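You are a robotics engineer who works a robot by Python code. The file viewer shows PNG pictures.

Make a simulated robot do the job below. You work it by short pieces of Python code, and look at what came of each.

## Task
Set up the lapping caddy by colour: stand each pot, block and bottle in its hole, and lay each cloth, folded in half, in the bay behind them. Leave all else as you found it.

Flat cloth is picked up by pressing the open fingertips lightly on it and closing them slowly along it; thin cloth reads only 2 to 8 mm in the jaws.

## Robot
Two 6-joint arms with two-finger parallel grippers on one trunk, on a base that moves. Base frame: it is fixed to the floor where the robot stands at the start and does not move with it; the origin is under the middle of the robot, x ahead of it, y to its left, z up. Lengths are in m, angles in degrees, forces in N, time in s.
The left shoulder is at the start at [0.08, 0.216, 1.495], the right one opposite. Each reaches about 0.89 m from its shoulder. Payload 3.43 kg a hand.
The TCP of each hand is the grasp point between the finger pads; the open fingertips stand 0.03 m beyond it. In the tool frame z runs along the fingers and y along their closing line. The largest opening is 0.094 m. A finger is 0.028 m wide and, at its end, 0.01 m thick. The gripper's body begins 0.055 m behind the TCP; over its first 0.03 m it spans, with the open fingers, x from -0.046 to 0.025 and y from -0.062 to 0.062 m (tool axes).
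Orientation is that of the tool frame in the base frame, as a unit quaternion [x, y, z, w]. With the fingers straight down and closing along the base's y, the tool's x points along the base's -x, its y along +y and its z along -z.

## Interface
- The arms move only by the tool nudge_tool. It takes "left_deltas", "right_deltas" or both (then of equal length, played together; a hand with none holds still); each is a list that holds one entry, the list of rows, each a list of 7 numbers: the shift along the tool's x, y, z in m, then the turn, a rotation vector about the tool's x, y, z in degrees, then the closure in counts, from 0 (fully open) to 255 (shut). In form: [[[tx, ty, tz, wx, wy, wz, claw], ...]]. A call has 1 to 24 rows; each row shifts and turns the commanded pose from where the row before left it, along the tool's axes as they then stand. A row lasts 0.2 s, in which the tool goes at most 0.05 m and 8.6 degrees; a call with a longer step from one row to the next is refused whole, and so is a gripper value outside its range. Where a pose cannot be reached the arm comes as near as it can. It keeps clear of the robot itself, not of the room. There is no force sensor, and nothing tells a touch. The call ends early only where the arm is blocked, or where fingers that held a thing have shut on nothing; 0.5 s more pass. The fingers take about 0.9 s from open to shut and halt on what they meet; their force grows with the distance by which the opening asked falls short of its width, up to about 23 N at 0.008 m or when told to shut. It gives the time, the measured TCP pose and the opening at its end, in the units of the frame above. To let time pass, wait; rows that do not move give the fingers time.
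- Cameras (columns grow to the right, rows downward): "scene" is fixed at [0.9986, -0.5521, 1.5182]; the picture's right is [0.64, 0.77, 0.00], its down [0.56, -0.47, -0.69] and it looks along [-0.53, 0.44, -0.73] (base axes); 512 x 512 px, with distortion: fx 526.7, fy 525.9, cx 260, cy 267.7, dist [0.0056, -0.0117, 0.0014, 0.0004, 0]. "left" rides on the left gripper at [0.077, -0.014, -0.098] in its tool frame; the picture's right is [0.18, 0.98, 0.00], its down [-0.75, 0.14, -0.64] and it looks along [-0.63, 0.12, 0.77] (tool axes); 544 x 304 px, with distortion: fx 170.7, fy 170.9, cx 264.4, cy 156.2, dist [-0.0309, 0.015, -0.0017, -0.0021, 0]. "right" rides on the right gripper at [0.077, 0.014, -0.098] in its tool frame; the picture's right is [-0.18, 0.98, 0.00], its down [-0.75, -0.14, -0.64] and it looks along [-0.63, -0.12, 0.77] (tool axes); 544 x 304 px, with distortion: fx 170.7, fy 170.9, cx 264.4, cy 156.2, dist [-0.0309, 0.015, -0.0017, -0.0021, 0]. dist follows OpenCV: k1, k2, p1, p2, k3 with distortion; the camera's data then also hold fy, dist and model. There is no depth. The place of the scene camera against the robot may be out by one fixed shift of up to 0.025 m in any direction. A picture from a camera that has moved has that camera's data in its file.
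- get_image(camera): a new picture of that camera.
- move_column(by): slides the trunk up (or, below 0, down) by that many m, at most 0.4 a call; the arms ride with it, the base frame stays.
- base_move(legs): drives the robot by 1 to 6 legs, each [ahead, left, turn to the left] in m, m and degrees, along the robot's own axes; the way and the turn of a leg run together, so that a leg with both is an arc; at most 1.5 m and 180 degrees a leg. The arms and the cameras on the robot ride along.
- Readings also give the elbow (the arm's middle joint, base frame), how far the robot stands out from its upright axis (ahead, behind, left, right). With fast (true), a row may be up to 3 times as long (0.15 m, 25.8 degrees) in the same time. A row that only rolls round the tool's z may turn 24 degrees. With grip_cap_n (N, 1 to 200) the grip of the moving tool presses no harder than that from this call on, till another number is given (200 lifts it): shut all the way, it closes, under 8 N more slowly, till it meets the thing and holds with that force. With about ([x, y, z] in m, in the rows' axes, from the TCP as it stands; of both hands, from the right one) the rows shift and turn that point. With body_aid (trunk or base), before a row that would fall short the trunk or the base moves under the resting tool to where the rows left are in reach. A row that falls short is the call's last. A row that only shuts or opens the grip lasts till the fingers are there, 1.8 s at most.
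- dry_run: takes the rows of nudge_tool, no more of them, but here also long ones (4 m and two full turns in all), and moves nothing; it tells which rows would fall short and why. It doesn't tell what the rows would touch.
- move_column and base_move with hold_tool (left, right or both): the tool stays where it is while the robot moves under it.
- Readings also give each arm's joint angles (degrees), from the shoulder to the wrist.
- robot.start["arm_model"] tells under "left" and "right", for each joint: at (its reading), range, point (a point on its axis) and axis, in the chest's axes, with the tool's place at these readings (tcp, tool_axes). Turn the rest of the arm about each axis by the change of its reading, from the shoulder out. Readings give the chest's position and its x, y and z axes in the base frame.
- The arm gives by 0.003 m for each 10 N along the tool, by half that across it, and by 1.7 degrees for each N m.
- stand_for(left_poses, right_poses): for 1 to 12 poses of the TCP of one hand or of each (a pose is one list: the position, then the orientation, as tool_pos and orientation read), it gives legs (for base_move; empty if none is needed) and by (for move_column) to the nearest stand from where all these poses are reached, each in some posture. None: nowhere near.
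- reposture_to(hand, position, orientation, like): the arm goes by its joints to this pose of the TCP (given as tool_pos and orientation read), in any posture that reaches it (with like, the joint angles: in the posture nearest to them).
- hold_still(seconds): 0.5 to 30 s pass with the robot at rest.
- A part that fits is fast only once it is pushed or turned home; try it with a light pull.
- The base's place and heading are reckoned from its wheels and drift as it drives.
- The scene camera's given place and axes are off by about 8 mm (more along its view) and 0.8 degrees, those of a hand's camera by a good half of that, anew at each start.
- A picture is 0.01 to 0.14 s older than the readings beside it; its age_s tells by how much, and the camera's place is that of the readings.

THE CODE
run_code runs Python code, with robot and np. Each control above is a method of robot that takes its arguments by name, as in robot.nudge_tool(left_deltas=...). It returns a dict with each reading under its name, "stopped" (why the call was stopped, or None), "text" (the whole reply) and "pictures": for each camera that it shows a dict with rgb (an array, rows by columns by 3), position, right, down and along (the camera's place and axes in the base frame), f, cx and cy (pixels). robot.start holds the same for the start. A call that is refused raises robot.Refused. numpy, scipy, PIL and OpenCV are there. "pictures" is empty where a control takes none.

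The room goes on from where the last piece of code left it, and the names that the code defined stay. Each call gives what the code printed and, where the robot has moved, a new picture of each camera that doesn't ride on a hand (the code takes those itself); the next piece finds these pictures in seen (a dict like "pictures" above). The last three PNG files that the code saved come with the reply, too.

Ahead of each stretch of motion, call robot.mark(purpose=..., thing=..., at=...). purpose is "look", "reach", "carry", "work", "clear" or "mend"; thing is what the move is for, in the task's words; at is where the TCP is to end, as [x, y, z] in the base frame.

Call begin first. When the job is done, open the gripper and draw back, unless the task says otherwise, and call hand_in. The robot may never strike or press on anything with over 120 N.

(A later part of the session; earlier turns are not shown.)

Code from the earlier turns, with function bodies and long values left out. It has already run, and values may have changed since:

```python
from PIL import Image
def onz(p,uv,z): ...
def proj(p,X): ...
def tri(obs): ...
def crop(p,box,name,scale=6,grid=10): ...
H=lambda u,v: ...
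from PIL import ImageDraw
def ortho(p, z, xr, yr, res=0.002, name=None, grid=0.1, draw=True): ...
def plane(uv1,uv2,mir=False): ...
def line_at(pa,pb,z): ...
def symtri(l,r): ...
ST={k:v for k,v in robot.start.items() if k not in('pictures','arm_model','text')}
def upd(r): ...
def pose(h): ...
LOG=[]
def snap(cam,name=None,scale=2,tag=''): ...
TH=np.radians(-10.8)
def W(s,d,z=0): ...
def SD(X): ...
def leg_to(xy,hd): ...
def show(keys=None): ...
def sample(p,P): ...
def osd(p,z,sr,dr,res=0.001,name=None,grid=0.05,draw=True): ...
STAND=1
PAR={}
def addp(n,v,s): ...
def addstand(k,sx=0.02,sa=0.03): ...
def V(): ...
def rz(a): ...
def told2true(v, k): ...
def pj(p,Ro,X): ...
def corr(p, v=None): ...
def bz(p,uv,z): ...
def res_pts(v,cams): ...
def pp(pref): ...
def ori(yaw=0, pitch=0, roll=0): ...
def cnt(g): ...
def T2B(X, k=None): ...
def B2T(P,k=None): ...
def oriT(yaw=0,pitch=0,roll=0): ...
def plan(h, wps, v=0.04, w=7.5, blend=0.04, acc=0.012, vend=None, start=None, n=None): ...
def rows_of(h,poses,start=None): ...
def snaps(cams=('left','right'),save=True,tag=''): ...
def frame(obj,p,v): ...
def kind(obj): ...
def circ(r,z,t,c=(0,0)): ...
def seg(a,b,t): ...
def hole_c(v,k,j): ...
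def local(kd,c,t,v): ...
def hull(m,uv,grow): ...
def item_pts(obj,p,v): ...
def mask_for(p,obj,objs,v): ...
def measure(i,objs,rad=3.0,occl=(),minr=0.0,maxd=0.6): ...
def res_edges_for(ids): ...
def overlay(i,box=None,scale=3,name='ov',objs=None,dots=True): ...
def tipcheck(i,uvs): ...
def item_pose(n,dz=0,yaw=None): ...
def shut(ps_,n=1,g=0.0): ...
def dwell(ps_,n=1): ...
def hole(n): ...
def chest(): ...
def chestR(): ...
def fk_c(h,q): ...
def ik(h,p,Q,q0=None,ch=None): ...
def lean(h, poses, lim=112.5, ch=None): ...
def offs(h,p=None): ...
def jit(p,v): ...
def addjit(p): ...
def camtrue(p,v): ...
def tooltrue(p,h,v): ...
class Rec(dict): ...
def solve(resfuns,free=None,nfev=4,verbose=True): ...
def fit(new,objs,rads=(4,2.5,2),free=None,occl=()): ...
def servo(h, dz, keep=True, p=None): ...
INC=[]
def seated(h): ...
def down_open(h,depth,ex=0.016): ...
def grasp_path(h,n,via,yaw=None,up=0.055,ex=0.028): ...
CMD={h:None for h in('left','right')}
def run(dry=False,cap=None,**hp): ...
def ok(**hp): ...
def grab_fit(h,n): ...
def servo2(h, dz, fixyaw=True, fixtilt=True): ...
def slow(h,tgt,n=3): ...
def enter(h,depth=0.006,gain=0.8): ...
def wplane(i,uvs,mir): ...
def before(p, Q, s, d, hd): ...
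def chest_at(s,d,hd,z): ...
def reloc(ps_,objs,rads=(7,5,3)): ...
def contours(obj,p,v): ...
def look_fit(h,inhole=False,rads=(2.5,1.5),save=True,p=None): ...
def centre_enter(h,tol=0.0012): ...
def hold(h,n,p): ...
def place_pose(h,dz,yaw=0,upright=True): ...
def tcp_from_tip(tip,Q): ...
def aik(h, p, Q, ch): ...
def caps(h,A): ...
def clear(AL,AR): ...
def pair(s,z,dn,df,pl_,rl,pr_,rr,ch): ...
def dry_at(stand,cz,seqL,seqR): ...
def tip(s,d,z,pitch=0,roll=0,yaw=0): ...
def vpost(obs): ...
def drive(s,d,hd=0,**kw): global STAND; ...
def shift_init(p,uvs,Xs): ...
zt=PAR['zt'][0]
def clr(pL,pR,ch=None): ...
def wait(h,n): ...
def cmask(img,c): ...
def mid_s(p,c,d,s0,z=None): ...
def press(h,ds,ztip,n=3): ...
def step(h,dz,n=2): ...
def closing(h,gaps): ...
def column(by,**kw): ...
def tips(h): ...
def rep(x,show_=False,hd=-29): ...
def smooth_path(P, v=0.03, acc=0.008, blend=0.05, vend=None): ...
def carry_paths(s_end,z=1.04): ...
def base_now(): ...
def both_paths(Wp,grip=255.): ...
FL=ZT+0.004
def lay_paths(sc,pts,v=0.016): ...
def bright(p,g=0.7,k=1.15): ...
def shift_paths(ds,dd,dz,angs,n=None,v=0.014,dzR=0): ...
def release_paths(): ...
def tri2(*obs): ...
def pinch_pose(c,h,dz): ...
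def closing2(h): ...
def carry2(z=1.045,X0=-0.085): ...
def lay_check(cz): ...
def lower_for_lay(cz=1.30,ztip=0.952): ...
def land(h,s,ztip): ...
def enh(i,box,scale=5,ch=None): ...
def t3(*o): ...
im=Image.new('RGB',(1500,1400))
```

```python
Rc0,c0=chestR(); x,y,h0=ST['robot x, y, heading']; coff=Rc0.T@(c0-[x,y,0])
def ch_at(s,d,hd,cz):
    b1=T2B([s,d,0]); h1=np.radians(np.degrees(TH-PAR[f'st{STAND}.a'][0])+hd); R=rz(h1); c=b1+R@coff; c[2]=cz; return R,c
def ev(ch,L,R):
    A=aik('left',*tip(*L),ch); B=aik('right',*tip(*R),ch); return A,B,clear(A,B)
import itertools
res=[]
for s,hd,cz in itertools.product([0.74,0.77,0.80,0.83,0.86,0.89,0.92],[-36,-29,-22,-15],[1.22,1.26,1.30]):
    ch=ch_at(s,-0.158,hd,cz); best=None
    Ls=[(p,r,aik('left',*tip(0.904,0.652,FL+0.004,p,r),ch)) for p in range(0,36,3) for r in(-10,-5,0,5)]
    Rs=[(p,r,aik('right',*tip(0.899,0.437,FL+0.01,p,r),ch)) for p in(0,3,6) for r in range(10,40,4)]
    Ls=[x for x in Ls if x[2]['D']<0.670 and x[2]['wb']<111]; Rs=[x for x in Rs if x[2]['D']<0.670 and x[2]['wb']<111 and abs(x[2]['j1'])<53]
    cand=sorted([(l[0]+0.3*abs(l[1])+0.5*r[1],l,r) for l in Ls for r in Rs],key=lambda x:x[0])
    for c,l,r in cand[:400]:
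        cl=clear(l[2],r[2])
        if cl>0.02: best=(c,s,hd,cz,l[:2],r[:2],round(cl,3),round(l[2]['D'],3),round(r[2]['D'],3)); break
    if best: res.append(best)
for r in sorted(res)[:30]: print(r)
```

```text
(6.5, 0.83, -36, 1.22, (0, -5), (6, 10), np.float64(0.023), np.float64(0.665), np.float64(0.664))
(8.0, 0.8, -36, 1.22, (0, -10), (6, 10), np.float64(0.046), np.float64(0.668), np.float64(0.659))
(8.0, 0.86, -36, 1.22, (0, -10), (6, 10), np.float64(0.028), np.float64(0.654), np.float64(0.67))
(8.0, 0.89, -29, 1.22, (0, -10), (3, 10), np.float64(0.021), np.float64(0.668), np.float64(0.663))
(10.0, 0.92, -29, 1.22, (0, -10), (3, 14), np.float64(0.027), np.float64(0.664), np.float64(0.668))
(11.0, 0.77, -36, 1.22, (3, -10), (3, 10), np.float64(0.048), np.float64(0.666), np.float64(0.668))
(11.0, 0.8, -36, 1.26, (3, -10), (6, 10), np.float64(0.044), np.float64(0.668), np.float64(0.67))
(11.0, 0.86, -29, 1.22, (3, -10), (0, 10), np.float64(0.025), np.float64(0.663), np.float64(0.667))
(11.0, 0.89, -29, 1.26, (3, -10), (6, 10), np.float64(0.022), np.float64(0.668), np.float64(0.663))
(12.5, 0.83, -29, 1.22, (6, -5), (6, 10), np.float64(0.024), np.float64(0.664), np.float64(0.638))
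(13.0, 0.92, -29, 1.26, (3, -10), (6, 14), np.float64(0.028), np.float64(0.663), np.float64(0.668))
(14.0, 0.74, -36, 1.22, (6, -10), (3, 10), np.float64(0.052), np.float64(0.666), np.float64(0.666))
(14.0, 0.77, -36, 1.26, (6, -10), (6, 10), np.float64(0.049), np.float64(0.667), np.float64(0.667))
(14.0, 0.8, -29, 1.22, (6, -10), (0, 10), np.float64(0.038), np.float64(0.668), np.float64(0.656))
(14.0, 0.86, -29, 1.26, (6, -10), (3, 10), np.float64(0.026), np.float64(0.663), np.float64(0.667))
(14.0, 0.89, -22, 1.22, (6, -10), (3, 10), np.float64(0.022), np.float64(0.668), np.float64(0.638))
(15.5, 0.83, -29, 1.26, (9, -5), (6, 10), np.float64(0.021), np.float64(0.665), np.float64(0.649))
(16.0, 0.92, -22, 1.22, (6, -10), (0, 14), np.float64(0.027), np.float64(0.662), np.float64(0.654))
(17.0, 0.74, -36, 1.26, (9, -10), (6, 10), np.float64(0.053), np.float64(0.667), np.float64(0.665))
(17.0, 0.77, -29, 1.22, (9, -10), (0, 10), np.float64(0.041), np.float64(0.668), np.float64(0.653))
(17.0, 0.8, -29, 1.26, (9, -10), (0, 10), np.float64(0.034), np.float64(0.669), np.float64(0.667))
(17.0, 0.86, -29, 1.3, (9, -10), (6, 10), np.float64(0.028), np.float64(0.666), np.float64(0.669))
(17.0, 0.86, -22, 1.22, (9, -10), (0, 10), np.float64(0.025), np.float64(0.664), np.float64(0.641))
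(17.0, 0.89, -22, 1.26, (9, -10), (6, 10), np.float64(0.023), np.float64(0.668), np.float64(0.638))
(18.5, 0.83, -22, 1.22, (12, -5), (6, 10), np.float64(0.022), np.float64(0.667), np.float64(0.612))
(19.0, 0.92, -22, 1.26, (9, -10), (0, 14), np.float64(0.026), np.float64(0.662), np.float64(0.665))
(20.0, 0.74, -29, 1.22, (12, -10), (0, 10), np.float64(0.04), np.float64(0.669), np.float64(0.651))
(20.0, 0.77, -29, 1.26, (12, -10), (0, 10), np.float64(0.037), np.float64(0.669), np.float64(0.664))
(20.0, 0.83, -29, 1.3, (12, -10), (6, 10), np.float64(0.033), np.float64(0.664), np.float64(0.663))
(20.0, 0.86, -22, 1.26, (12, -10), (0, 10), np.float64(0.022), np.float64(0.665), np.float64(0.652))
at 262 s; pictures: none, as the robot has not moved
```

```python
sc=0.841; DM2=0.536; SP=0.215
keys={'pinch':((0.904,0.652,FL+0.004),(0.899,0.437,FL+0.01)),
'mid':((0.86,0.646,FL+0.09),(0.86,0.431,FL+0.09)),
'top':((sc-0.07,DM2+SP/2,FL+0.14),(sc-0.07,DM2-SP/2,FL+0.14)),
'start':((sc-0.098,DM2+SP/2,FL+0.118),(sc-0.098,DM2-SP/2,FL+0.118)),
'l2':((sc+0.003,DM2+SP/2,FL+0.07),(sc+0.003,DM2-SP/2,FL+0.073)),
'end':((sc+0.045,DM2+SP/2,FL+0.011),(sc+0.045,DM2-SP/2,FL+0.018))}
def best_at(ch,k):
    L,R=keys[k]
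    Ls=[(p,r,aik('left',*tip(*L,p,r),ch)) for p in range(0,36,2) for r in((-10,-5,0) if k=='pinch' else (-4,0))]
    Rs=[(p,r,aik('right',*tip(*R,p,r),ch)) for p in(0,3,6) for r in range(10,42,3)]
    Ls=[x for x in Ls if x[2]['D']<0.670 and x[2]['wb']<111]; Rs=[x for x in Rs if x[2]['D']<0.670 and x[2]['wb']<111 and abs(x[2]['j1'])<53]
    cand=sorted([(l[0]+0.5*abs(l[1])+0.5*abs(r[1]-(13 if k=='pinch' else 31))+0.2*abs(r[0]-6),l,r) for l in Ls for r in Rs],key=lambda x:x[0])
    for c,l,r in cand[:600]:
        cl=clear(l[2],r[2])
        if cl>0.02: return l[:2],r[:2],round(float(cl),3),round(float(l[2]['wb'])),round(float(r[2]['wb']))
for s in (0.74,0.76,0.78,0.80):
  for cz in (1.23,1.26,1.29):
    ch=ch_at(s,-0.159,-28.9,cz); print(s,cz,[best_at(ch,k) for k in keys])
```

```text
0.74 1.23 [((16, -5), (6, 13), 0.042, 78, 99), ((6, 0), (6, 31), 0.065, 97, 106), ((10, -4), (6, 34), 0.023, 111, 106), ((6, -4), (6, 34), 0.021, 111, 102), ((4, -4), (6, 31), 0.07, 97, 104), ((12, -4), (6, 31), 0.059, 84, 99)]
0.74 1.26 [((16, -10), (6, 13), 0.044, 72, 94), ((6, -4), (6, 31), 0.074, 93, 103), ((0, 0), (6, 31), 0.034, 108, 104), ((0, 0), (6, 31), 0.029, 108, 99), ((6, 0), (6, 31), 0.07, 92, 100), ((14, -4), (6, 31), 0.055, 79, 95)]
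0.74 1.29 [((22, -5), (6, 13), 0.033, 66, 89), ((8, -4), (6, 31), 0.069, 89, 99), ((0, 0), (6, 31), 0.044, 104, 101), ((0, 0), (6, 31), 0.04, 104, 96), ((6, -4), (6, 31), 0.073, 88, 96), ((18, -4), (6, 31), 0.048, 73, 90)]
0.76 1.23 [((16, 0), (6, 13), 0.025, 80, 98), ((4, 0), (6, 31), 0.062, 99, 105), ((14, -4), (6, 40), 0.025, 110, 103), ((10, -4), (6, 40), 0.023, 111, 99), ((2, -4), (6, 31), 0.068, 99, 103), ((10, -4), (6, 31), 0.063, 86, 98)]
0.76 1.26 [((16, -5), (6, 13), 0.039, 75, 94), ((4, -4), (6, 31), 0.075, 95, 102), ((0, 0), (6, 31), 0.025, 110, 103), ((0, 0), (6, 34), 0.026, 109, 97), ((4, 0), (6, 31), 0.068, 94, 99), ((12, -4), (6, 31), 0.059, 81, 94)]
0.76 1.29 [((20, -5), (6, 13), 0.034, 69, 88), ((6, -4), (6, 31), 0.074, 91, 98), ((0, 0), (6, 31), 0.035, 106, 99), ((0, 0), (6, 31), 0.032, 105, 94), ((6, 0), (6, 31), 0.07, 90, 95), ((14, -4), (6, 31), 0.055, 75, 89)]
0.78 1.23 [((14, 0), (6, 13), 0.023, 83, 97), ((2, 0), (6, 31), 0.06, 100, 104), None, None, ((0, -4), (6, 31), 0.066, 100, 102), ((8, 0), (6, 31), 0.064, 88, 97)]
0.78 1.26 [((16, 0), (6, 13), 0.021, 78, 93), ((2, -4), (6, 31), 0.073, 97, 101), ((0, 0), (6, 34), 0.022, 111, 100), ((0, 0), (6, 37), 0.023, 110, 95), ((2, 0), (6, 31), 0.067, 96, 98), ((10, -4), (6, 31), 0.063, 83, 93)]
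0.78 1.29 [((16, -5), (6, 13), 0.036, 71, 88), ((4, -4), (6, 31), 0.077, 93, 97), ((0, 0), (6, 31), 0.026, 107, 98), ((0, 0), (6, 31), 0.024, 106, 93), ((4, 0), (6, 31), 0.071, 92, 94), ((12, -4), (6, 31), 0.059, 78, 88)]
0.8 1.23 [((12, 0), (6, 13), 0.022, 85, 97), ((0, -4), (6, 31), 0.06, 102, 103), None, None, ((0, 0), (6, 31), 0.052, 102, 101), ((6, 0), (6, 31), 0.069, 90, 96)]
0.8 1.26 [((12, -5), (6, 13), 0.036, 80, 92), ((2, 0), (6, 31), 0.061, 98, 100), ((8, -4), (6, 40), 0.022, 111, 97), ((0, 0), (6, 40), 0.021, 111, 92), ((0, -4), (6, 31), 0.068, 98, 97), ((8, 0), (6, 31), 0.064, 85, 92)]
0.8 1.29 [((14, -5), (6, 13), 0.034, 74, 87), ((2, -4), (6, 31), 0.075, 94, 96), ((0, 0), (6, 34), 0.023, 108, 95), ((0, 0), (6, 34), 0.022, 107, 90), ((2, -4), (6, 31), 0.072, 93, 93), ((10, -4), (6, 31), 0.063, 80, 87)]
at 262 s; pictures: none, as the robot has not moved
```

```python
CZ=1.285; PA={'left':(15,-5),'right':(6,22)}
robot.mark(purpose='mend',thing='yellow cloth',at=[float(x) for x in tip(0.904,0.652,FL+0.004,*PA['left'])[0]])
b=base_now(); drive(0.79,-0.161,b[2])
up=ST['chest position'][2]-CZ
P2={'left':plan('left',[(*tip(0.903,0.648,FL+0.045+up,*PA['left']),0.028)],v=0.025,acc=0.008),'right':plan('right',[(*tip(0.905,0.435,FL+0.05+up,*PA['right']),0.032)],v=0.025,acc=0.008)}
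print(ok(**P2),clr(P2['left'],P2['right']),[max(aik(h,*x[:2],chestR())['D'] for x in P2[h]) for h in P2],base_now())
```

```text
legs [[-0.058, 0.114, 0.0]]
left sdz [0.9689 0.6241 0.9967] gap 0.0265 q [-1.2, 51.9, 0.0, 43.7, -10.0, -78.4, 30.6] elb [0.806 0.279 1.196]
right sdz [0.999  0.4301 1.0005] gap 0.022 q [-21.4, 48.3, 0.0, 47.4, 33.7, -93.8, -6.7] elb [1.0662 0.0945 1.177 ]
t 264.1 base [ 0.8002 -0.1634] -40.2 chest [0.238, -0.6625, 1.39] out [0.8, 0.36, 0.35, 0.35] stopped None
6 rows: every row is in reach
True [0.043, 0.047, 0.053, 0.053, 0.051, 0.048] [np.float64(0.658309872129837), np.float64(0.6511525088353629)] (np.float64(0.7979078292571263), np.float64(-0.16729380428586121), np.float64(-28.893752742210467))
at 264 s; pictures: scene
```

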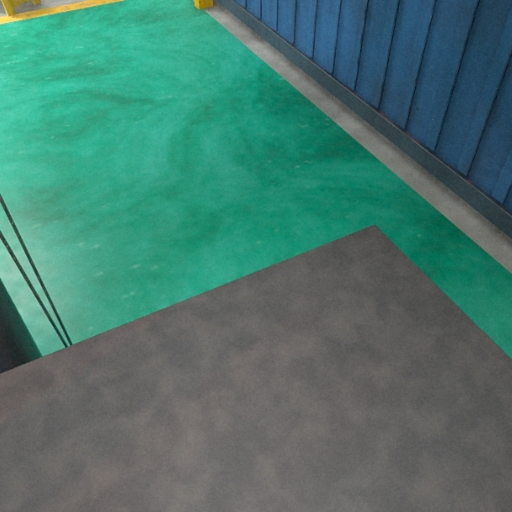

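```python
pl,pr=snaps()
reloc([pr],INC+['cad'],rads=(6,4,3,2))
overlay(pr['id'],scale=2,objs=INC+['cad'],dots=False)
print(base_now())
Rc,c=chestR()
for cz in (1.26,1.275,1.29):
    ch=(Rc,np.r_[c[:2],cz]); print(cz,[best_at(ch,k) for k in keys])
```

```text
ids [('left', 131), ('right', 132)]
rms 0.745 params 3
rms 0.485 params 573
st9.s=-0.0059(0.7)  st9.d=-0.0059(0.9)  st9.a=0.0081(1.7)
(np.float64(0.7980141007765631), np.float64(-0.16757267675181423), np.float64(-28.93378084135379))
1.26 [((14, -5), (6, 13), 0.035, 78, 91), ((2, -4), (6, 31), 0.071, 96, 99), ((0, -4), (6, 31), 0.02, 110, 99), ((0, 0), (6, 37), 0.022, 109, 93), ((2, -4), (6, 31), 0.067, 96, 97), ((10, -4), (6, 31), 0.063, 83, 91)]
1.275 [((16, -5), (6, 13), 0.033, 75, 89), ((4, 0), (6, 31), 0.066, 94, 97), ((0, 0), (6, 34), 0.025, 109, 97), ((0, 0), (6, 34), 0.022, 107, 92), ((2, -4), (6, 31), 0.074, 93, 95), ((10, -4), (6, 31), 0.063, 80, 89)]
1.29 [((16, -5), (6, 13), 0.034, 71, 86), ((4, -4), (6, 31), 0.075, 92, 95), ((0, 0), (6, 31), 0.025, 107, 96), ((0, 0), (6, 31), 0.024, 105, 91), ((4, 0), (6, 31), 0.07, 91, 93), ((12, -4), (6, 31), 0.059, 78, 87)]
at 264 s; pictures: left.png, right.png, ov.png
```

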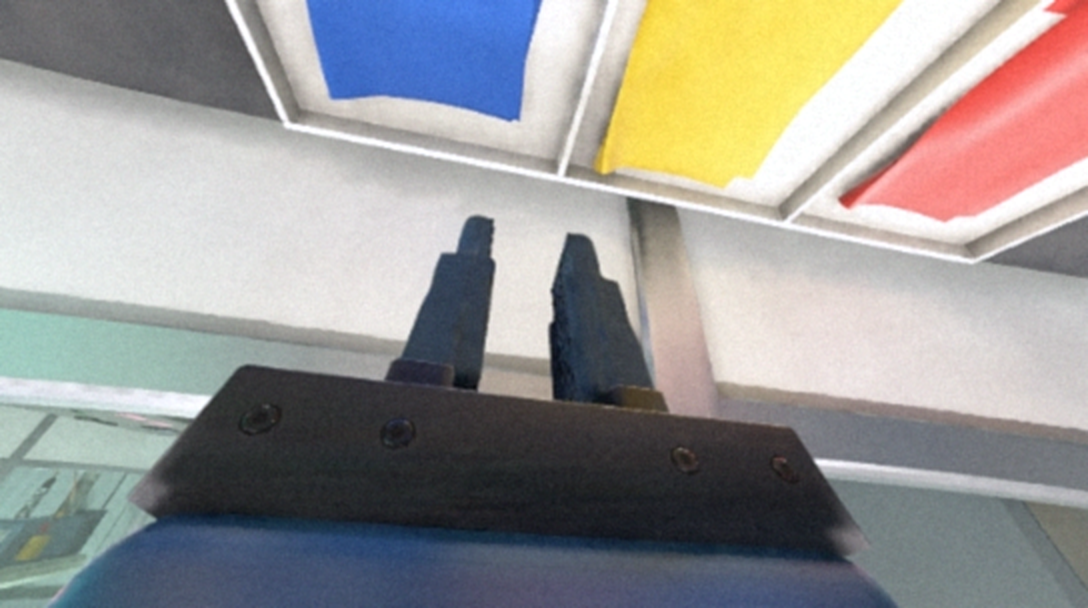

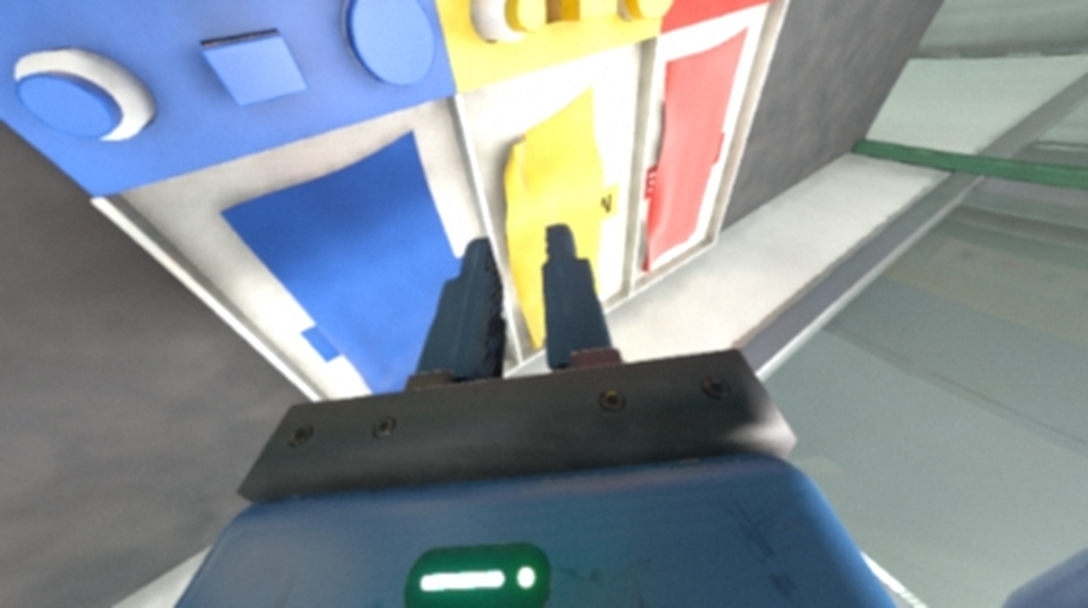

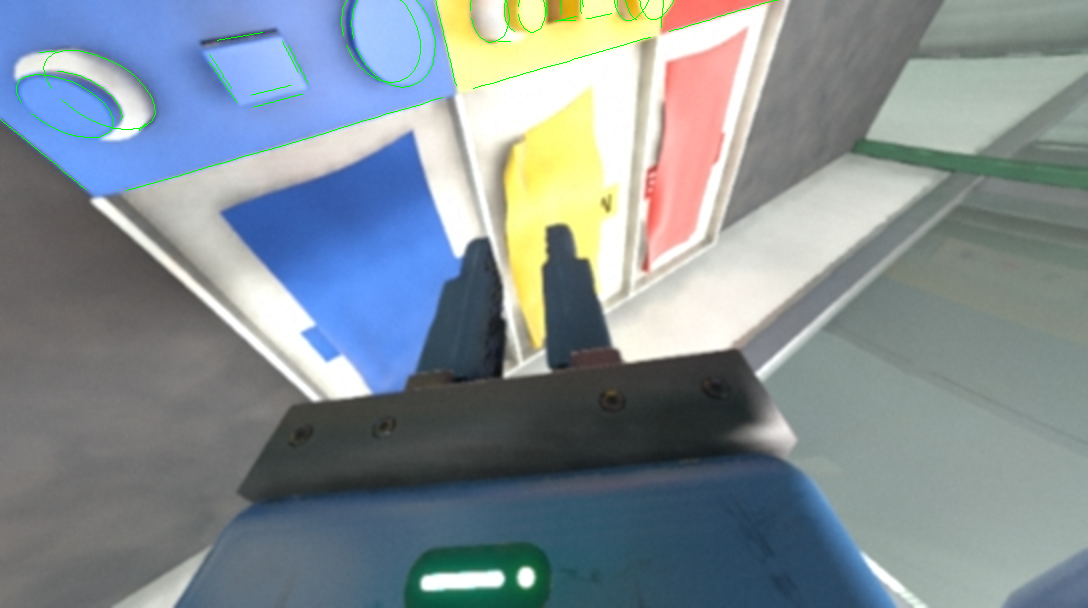

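```python
CZ=1.275; PA={'left':(16,-5),'right':(6,22)}
up=ST['chest position'][2]-CZ
P2={'left':plan('left',[(*tip(0.902,0.647,FL+0.04+up,*PA['left']),0.028)],v=0.025,acc=0.008),'right':plan('right',[(*tip(0.911,0.435,FL+0.046+up,*PA['right']),0.032)],v=0.025,acc=0.008)}
if ok(**P2):
    run(**P2); column(-up)
    for h in CMD: CMD[h]=None
    print(tips('left'),tips('right'))
    pl,pr=snaps()
```

```text
5 rows: every row is in reach
left at [0.9007 0.6379 1.0078] err mm [ 1.3 -0.9  0.1] deg [ 0.32 -0.05  0.26] gap 0.0265 t 265.6 chest z 1.39
right at [0.9228 0.4315 1.0123] err mm [ 0.5 -0.6 -0.4] deg [ 0.12 -0.06 -0.1 ] gap 0.031 t 265.6 chest z 1.39
left sdz [0.9088 0.6419 0.8935] gap 0.0265 q [6.6, 49.8, 0.0, 50.5, -1.6, -83.3, 21.9] elb [0.7661 0.2907 1.07  ]
right sdz [0.9297 0.4349 0.8983] gap 0.031 q [-31.2, 47.9, 0.0, 53.6, 21.8, -94.1, 4.2] elb [1.0162 0.0951 1.06  ]
t 267.6 base [ 0.8005 -0.1633] -40.2 chest [0.2376, -0.6634, 1.2756] out [0.78, 0.36, 0.35, 0.35] stopped None
[0.9027 0.6469 0.8648] [0.9114 0.4347 0.8706]
ids [('left', 133), ('right', 134)]
at 268 s; pictures: scene, left.png, right.png
```

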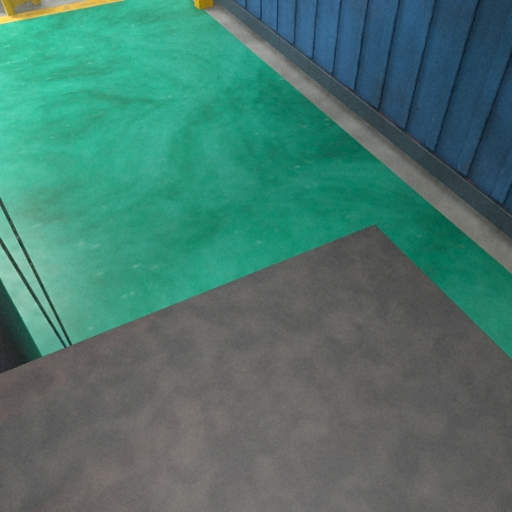

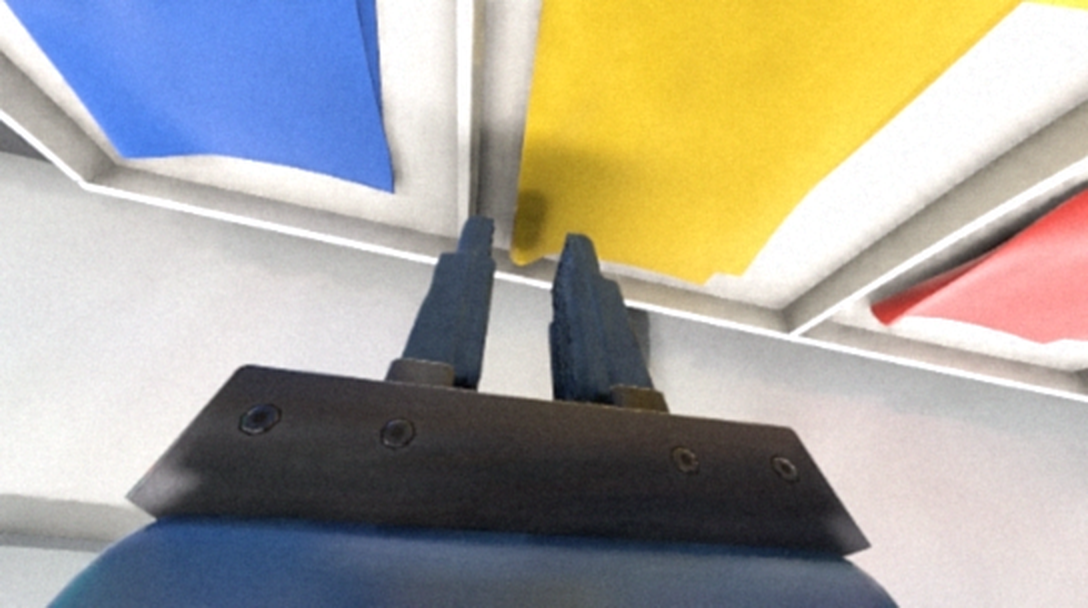

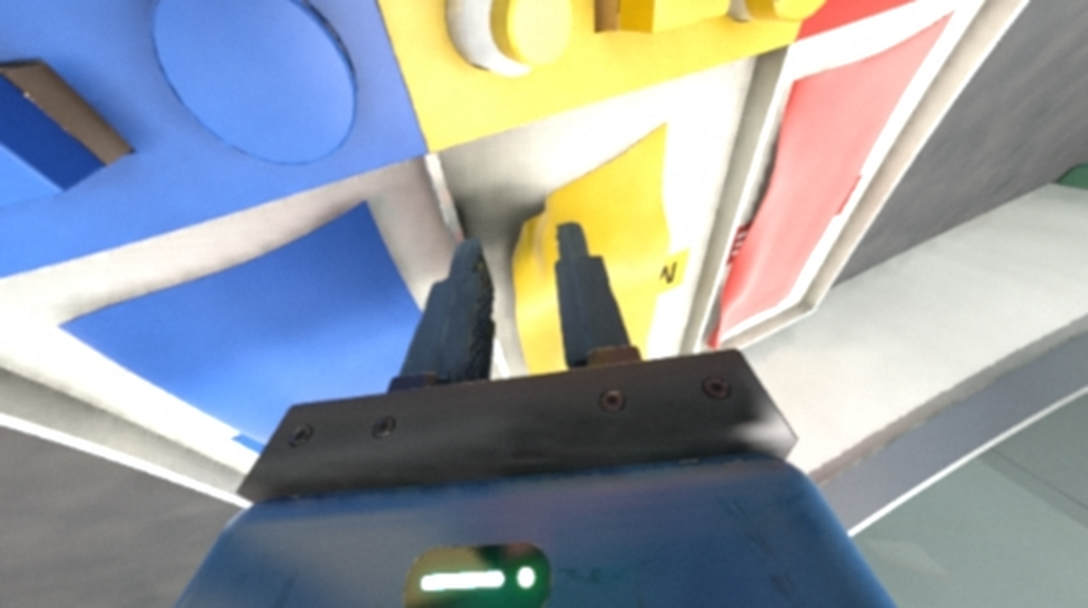

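```python
def drawtips(p,h,box,scale,gap,poses=None):
    v=V(); Ro=camtrue(p,v); im=enh(p['id'],box,scale); g=ImageDraw.Draw(im); P,Q=pose(h)
    for zz,col in((0.03,(0,255,0)),(0.022,(255,0,255))):
      for sg in(1,-1):
        X=np.array([B2T(P+Q.apply([x,sg*y,zz])) for x,y in[(0.014,gap/2),(0.014,gap/2+0.01),(-0.014,gap/2+0.01),(-0.014,gap/2),(0.014,gap/2)]])
        g.line([tuple(x) for x in (pj(p,Ro,X)-box[:2]+0.5)*scale],fill=col)
    return im
im=Image.new('RGB',(1600,800))
im.paste(drawtips(pl,'left',(210,75,310,175),8,0.0265),(0,0)); im.paste(drawtips(pr,'right',(210,65,310,165),8,0.031),(800,0)); im.save('a.png')
```

```text
at 268 s; pictures: a.png
```

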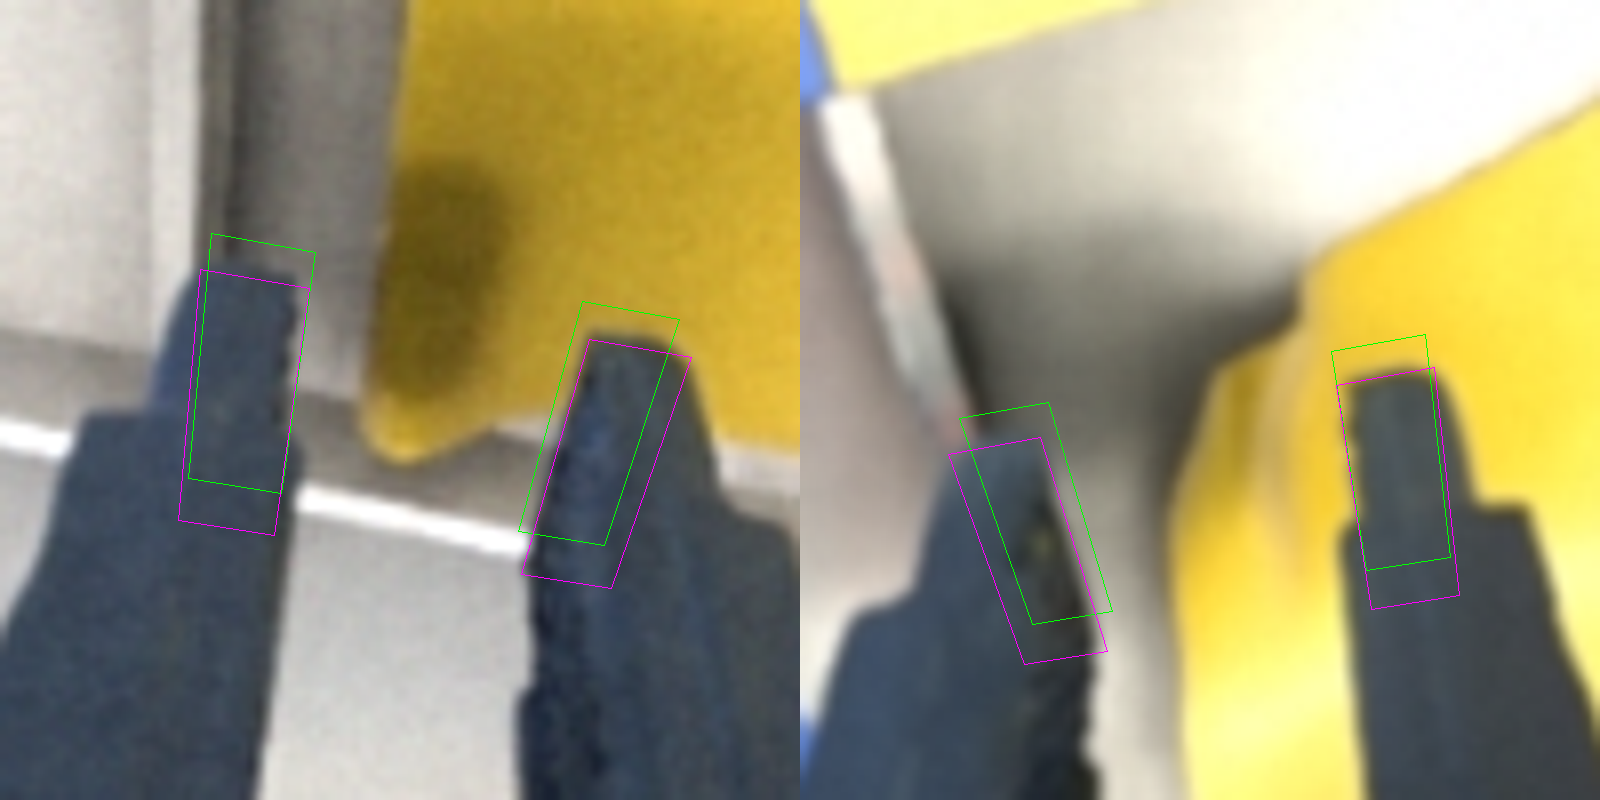

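```python
print('peak',t3((94,(263,73.6)),(124,(259,79.6)),(134,(272.5,105.6)),(126,(385,67.9)),(128,(363.3,59.6))))
print('low corner',t3((94,(253,78.4)),(124,(252.6,82.9)),(134,(262.5,111))))
print('floor end',t3((94,(262,67.4)),(124,(259.3,75.7)),(126,(377.9,62.4)),(128,(358.6,55.7)),(134,(272.8,98.5))))
print('far top',t3((133,(260.5,132.8)),(123,(298.4,107.4)),(127,(395.6,153.2)),(129,(377,104.4))))
im=Image.new('RGB',(1500,1400))
im.paste(enh(132,(230,50,290,106),12),(0,0)); im.paste(enh(126,(350,50,410,106),12),(750,0)); im.paste(enh(128,(330,40,390,96),12),(0,700)); im.paste(enh(130,(290,35,350,91),12),(750,700)); im.save('a.png')
im=Image.new('RGB',(1500,1400))
for k,(i,z) in enumerate([(133,0.006),(133,0.020),(134,0.012),(134,0.020)]):
    im.paste(osd(corr(LOG[i]),zt+z,(0.84,0.96),(0.60,0.712) if i==133 else (0.39,0.502),0.00016,grid=0.02),(750*(k%2),700*(k//2)))
im.save('b.png')
```

```text
peak (array([0.8898, 0.4335, 0.0131]), [array([ 0.4, -0.4]), array([0.5, 0.2]), array([-0.9,  0.4]), array([-0.4, -0.4]), array([0.1, 0.1])])
low corner (array([0.9001, 0.4363, 0.0098]), [array([ 0.5, -0.1]), array([0.2, 0.5]), array([-0.7, -0.7])])
floor end (array([ 0.8818,  0.433 , -0.0006]), [array([-0.1, -0.9]), array([-0.3, -0.2]), array([0. , 0.7]), array([0. , 0.7]), array([ 0.1, -0.5])])
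far top (array([0.9036, 0.6745, 0.0159]), [array([-0.3, -0.3]), array([ 0.5, -0.4]), array([-0.1,  0.3]), array([-0.3,  0.4])])
at 268 s; pictures: a.png, b.png
```

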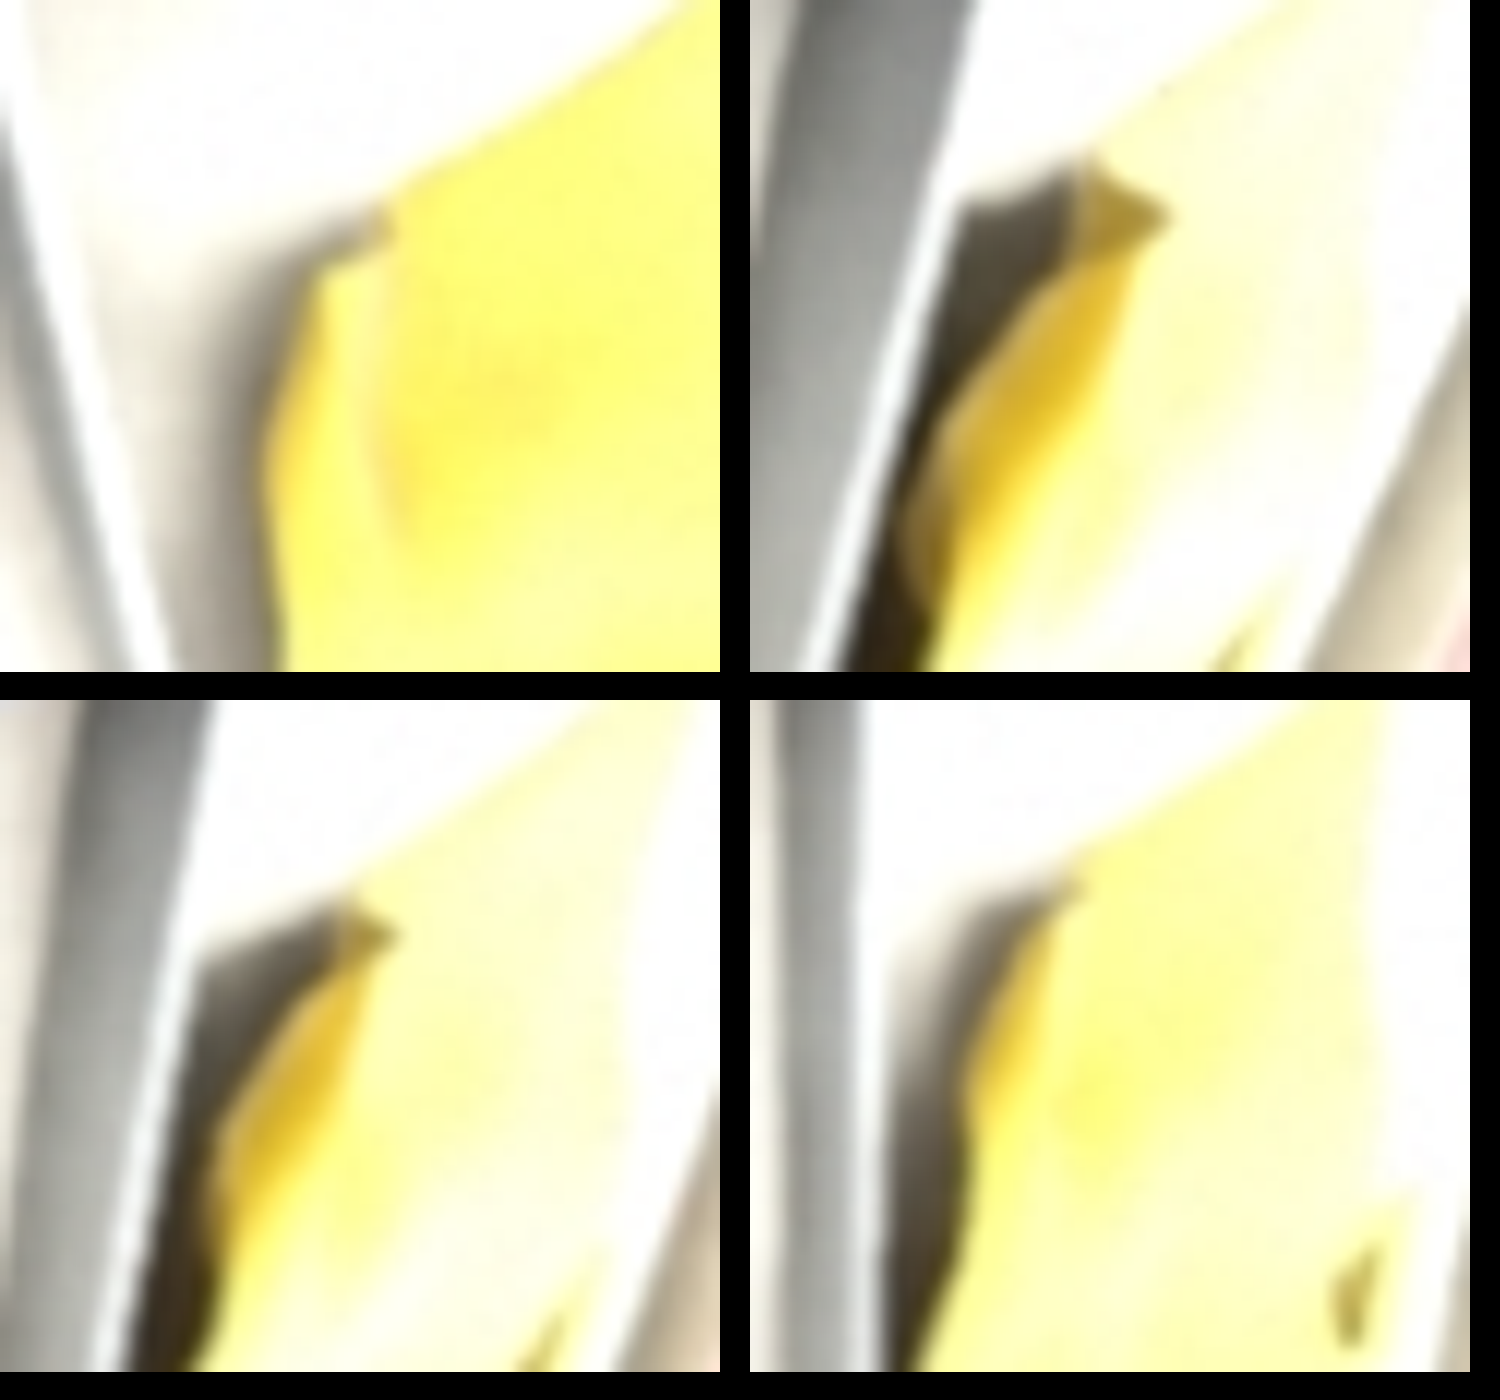

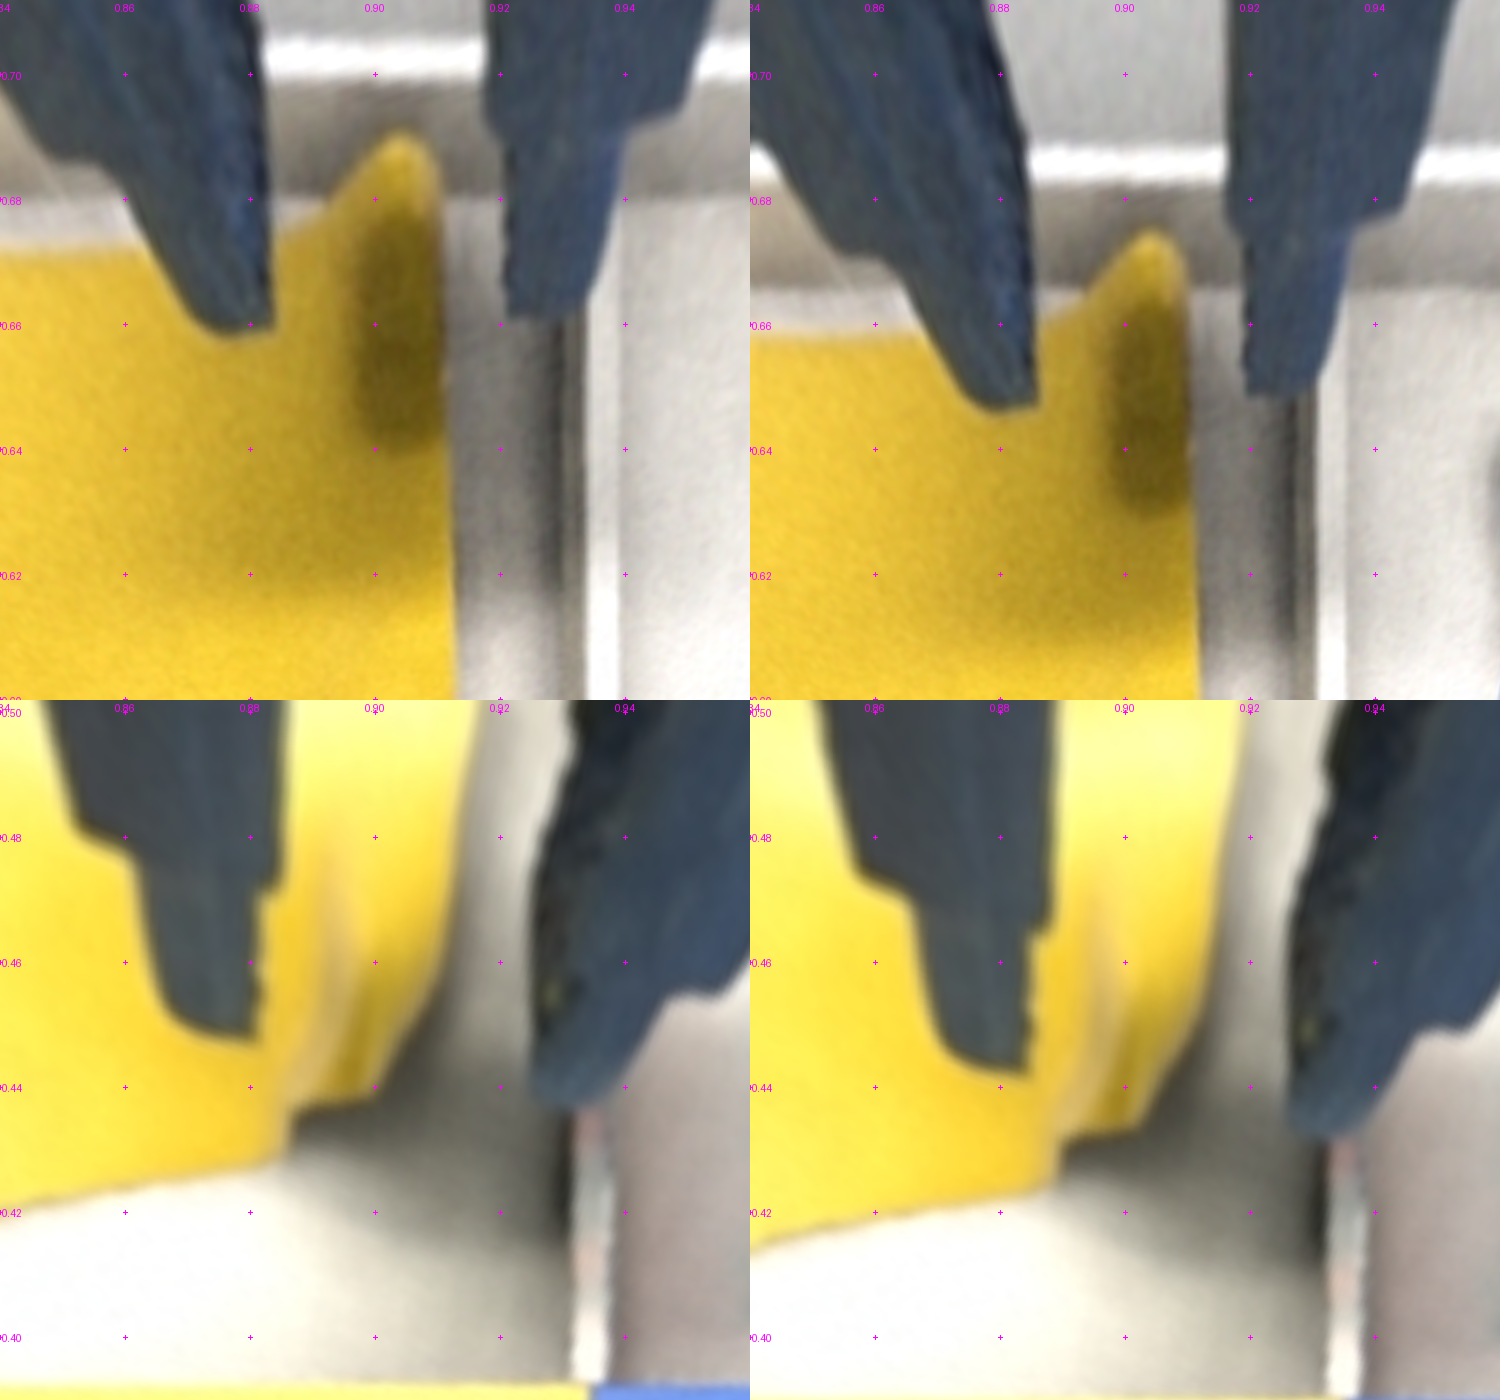

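```python
def ray_at(i,uv,z):
    p=LOG[i]; return np.array(bz(p,uv,z))
sil=np.array([[1220,368],[1205,415],[1188,465],[1170,510],[1170,570],[1175,640],[1181,720],[1188,800]],float); sil=np.c_[(sil[:,0]-800)/8+210,sil[:,1]/8+65]-0.5
silD=np.vstack([np.linspace(a,b,30) for a,b in zip(sil[:-1],sil[1:])])
v=V(); R134=camtrue(LOG[134],v)
for i,org,off,pts in[(126,(350,50),(750,0),[(1170,215),(1135,250),(1060,275),(1000,340),(940,420),(905,510),(905,570),(930,610)]),(128,(330,40),(0,700),[(400,935),(375,955),(320,985),(270,1050),(220,1130),(208,1200),(222,1260)])]:
    for q in pts:
        uv=(np.array(q,float)-off)/12+org-0.5; best=None
        for z in np.arange(-0.004,0.03,0.0005):
            X=ray_at(i,uv,zt+0.004+z); e=np.linalg.norm(silD-pj(LOG[134],R134,X),axis=1).min()
            if best is None or e<best[0]: best=(e,X[0],X[1],z)
        print(i,q,np.round(best,4), 'on floor:',ray_at(i,uv,zt+0.005)[:2].round(4))
```

```text
126 (1170, 215) [2.2566 0.9029 0.429  0.0195] on floor: [0.8616 0.4445]
126 (1135, 250) [0.4049 0.9021 0.433  0.017 ] on floor: [0.8672 0.4467]
126 (1060, 275) [0.0685 0.8992 0.4381 0.009 ] on floor: [0.8827 0.4448]
126 (1000, 340) [0.153  0.9006 0.4452 0.0055] on floor: [0.8917 0.4491]
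126 (940, 420) [0.2663 0.9036 0.4536 0.003 ] on floor: [0.8998 0.4555]
126 (905, 510) [0.0813 0.9095 0.4613 0.005 ] on floor: [0.9019 0.4654]
126 (905, 570) [0.0967 0.9116 0.4667 0.008 ] on floor: [0.8981 0.4743]
126 (930, 610) [0.3269 0.9134 0.4691 0.013 ] on floor: [0.8893 0.483 ]
128 (400, 935) [1.9382 0.9031 0.4288 0.0205] on floor: [0.8691 0.4405]
128 (375, 955) [0.9794 0.9022 0.4316 0.0175] on floor: [0.8739 0.4417]
128 (320, 985) [0.3343 0.8992 0.4372 0.0095] on floor: [0.8852 0.4425]
128 (270, 1050) [0.2342 0.9014 0.445  0.006 ] on floor: [0.8934 0.4483]
128 (220, 1130) [0.0761 0.9049 0.4545 0.0035] on floor: [0.901  0.4563]
128 (208, 1200) [0.2059 0.9105 0.4609 0.0075] on floor: [0.9004 0.4658]
128 (222, 1260) [0.1886 0.9132 0.4665 0.013 ] on floor: [0.894  0.4763]
at 268 s; pictures: none, as the robot has not moved
```

```python
FC=zt+0.004
def tipc(s,d,z,pitch=0,roll=0,yaw=0):
    Q=oriT(yaw,pitch,roll); return T2B([s,d,FC+z])-Q.apply([0,0,0.0225]),Q
def tipsc(h):
    p,Q=pose(h); return B2T(p+Q.apply([0,0,0.0225]))-[0,0,FC]
print(tipsc('left'),tipsc('right'))
ch=chestR(); AL=aik('left',*pose('left'),ch)
for pr_ in [(0,8),(3,8),(6,8),(6,5),(4,10),(6,12)]:
    A=aik('right',*tipc(0.893,0.434,0.003,*pr_),ch); print(pr_,round(A['D'],3),round(A['wb']),round(A['j1']),round(clear(AL,A),3))
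for Lp in [None,(0.76,0.60,0.10,5,-10),(0.72,0.55,0.12,10,-10),(0.68,0.52,0.12,15,0)]:
    AL=aik('left',*(pose('left') if Lp is None else tipc(*Lp)),ch); print(Lp,round(AL['D'],3),round(AL['wb']))
    for X in[(0.893,0.434,0.003,4,8),(0.87,0.44,0.06,4,10),(0.83,0.45,0.09,4,12),(0.82,0.46,0.12,4,12),(0.82,0.46,0.12,6,25),(0.81,0.47,0.14,6,20)]:
        A=aik('right',*tipc(*X),ch); print('   ',X,round(A['D'],3),round(A['wb']),round(A['j1']),round(clear(AL,A),3))
```

```text
[0.9021 0.6448 0.0394] [0.9142 0.434  0.045 ]
(0, 8) 0.677 86 38 0.001
(3, 8) 0.666 87 38 0.005
(6, 8) 0.655 88 38 0.01
(6, 5) 0.657 88 39 -0.002
(4, 10) 0.662 88 37 0.014
(6, 12) 0.654 88 37 0.025
None 0.647 83
    (0.893, 0.434, 0.003, 4, 8) 0.663 88 38 0.007
    (0.87, 0.44, 0.06, 4, 10) 0.655 95 39 -0.01
    (0.83, 0.45, 0.09, 4, 12) 0.665 93 42 -0.051
    (0.82, 0.46, 0.12, 4, 12) 0.671 93 42 -0.067
    (0.82, 0.46, 0.12, 6, 25) 0.658 93 38 -0.063
    (0.81, 0.47, 0.14, 6, 20) 0.668 92 41 -0.068
(0.76, 0.6, 0.1, 5, -10) 0.59 111
    (0.893, 0.434, 0.003, 4, 8) 0.663 88 38 0.121
    (0.87, 0.44, 0.06, 4, 10) 0.655 95 39 0.078
    (0.83, 0.45, 0.09, 4, 12) 0.665 93 42 0.038
    (0.82, 0.46, 0.12, 4, 12) 0.671 93 42 0.025
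    (0.82, 0.46, 0.12, 6, 25) 0.658 93 38 0.046
    (0.81, 0.47, 0.14, 6, 20) 0.668 92 41 0.029
(0.72, 0.55, 0.12, 10, -10) 0.515 119
    (0.893, 0.434, 0.003, 4, 8) 0.663 88 38 0.13
    (0.87, 0.44, 0.06, 4, 10) 0.655 95 39 0.092
    (0.83, 0.45, 0.09, 4, 12) 0.665 93 42 0.05
    (0.82, 0.46, 0.12, 4, 12) 0.671 93 42 0.034
    (0.82, 0.46, 0.12, 6, 25) 0.658 93 38 0.055
    (0.81, 0.47, 0.14, 6, 20) 0.668 92 41 0.036
(0.68, 0.52, 0.12, 15, 0) 0.466 120
    (0.893, 0.434, 0.003, 4, 8) 0.663 88 38 0.13
    (0.87, 0.44, 0.06, 4, 10) 0.655 95 39 0.085
    (0.83, 0.45, 0.09, 4, 12) 0.665 93 42 0.042
    (0.82, 0.46, 0.12, 4, 12) 0.671 93 42 0.027
    (0.82, 0.46, 0.12, 6, 25) 0.658 93 38 0.052
    (0.81, 0.47, 0.14, 6, 20) 0.668 92 41 0.034
at 268 s; pictures: none, as the robot has not moved
```

```python
PL=plan('left',[(*tipc(0.87,0.638,0.075,13,-6),None),(*tipc(0.755,0.618,0.10,6,-10),None)],v=0.035,acc=0.012)
PR=plan('right',[(*tipc(0.897,0.434,0.028,4,10),0.027),(*tipc(0.8932,0.4345,0.005,4,8),0.027)],v=0.012,acc=0.005,vend=0.003,blend=0.012)
print(len(PL),len(PR),clr(PL,PR),[round(aik('left',*x[:2],chestR())['wb']) for x in PL])
if ok(left=PL,right=PR):
    robot.mark(purpose='mend',thing='yellow cloth',at=[float(x) for x in PR[-1][0]])
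    run(left=PL,right=PR); print(tipsc('right'))
    pl,pr=snaps()
    enh(pr['id'],(210,70,320,180),8).save('a.png')
```

```text
7 7 [0.049, 0.057, 0.064, 0.078, 0.102, 0.121, 0.131] [85, 90, 96, 100, 104, 107, 108]
7 rows: every row is in reach
left at [0.7507 0.6163 0.9543] err mm [-0.4  0.6 -0.3] deg [-0.15  0.08 -0.1 ] gap 0.0265 t 269.4 chest z 1.2756
right at [0.8972 0.4331 0.8592] err mm [ 0.8  0.1 -0.6] deg [ 0.02  0.36 -0.06] gap 0.0274 t 269.4 chest z 1.2756
[0.8939 0.4346 0.0044]
ids [('left', 135), ('right', 136)]
at 269 s; pictures: scene, left.png, right.png, a.png
```

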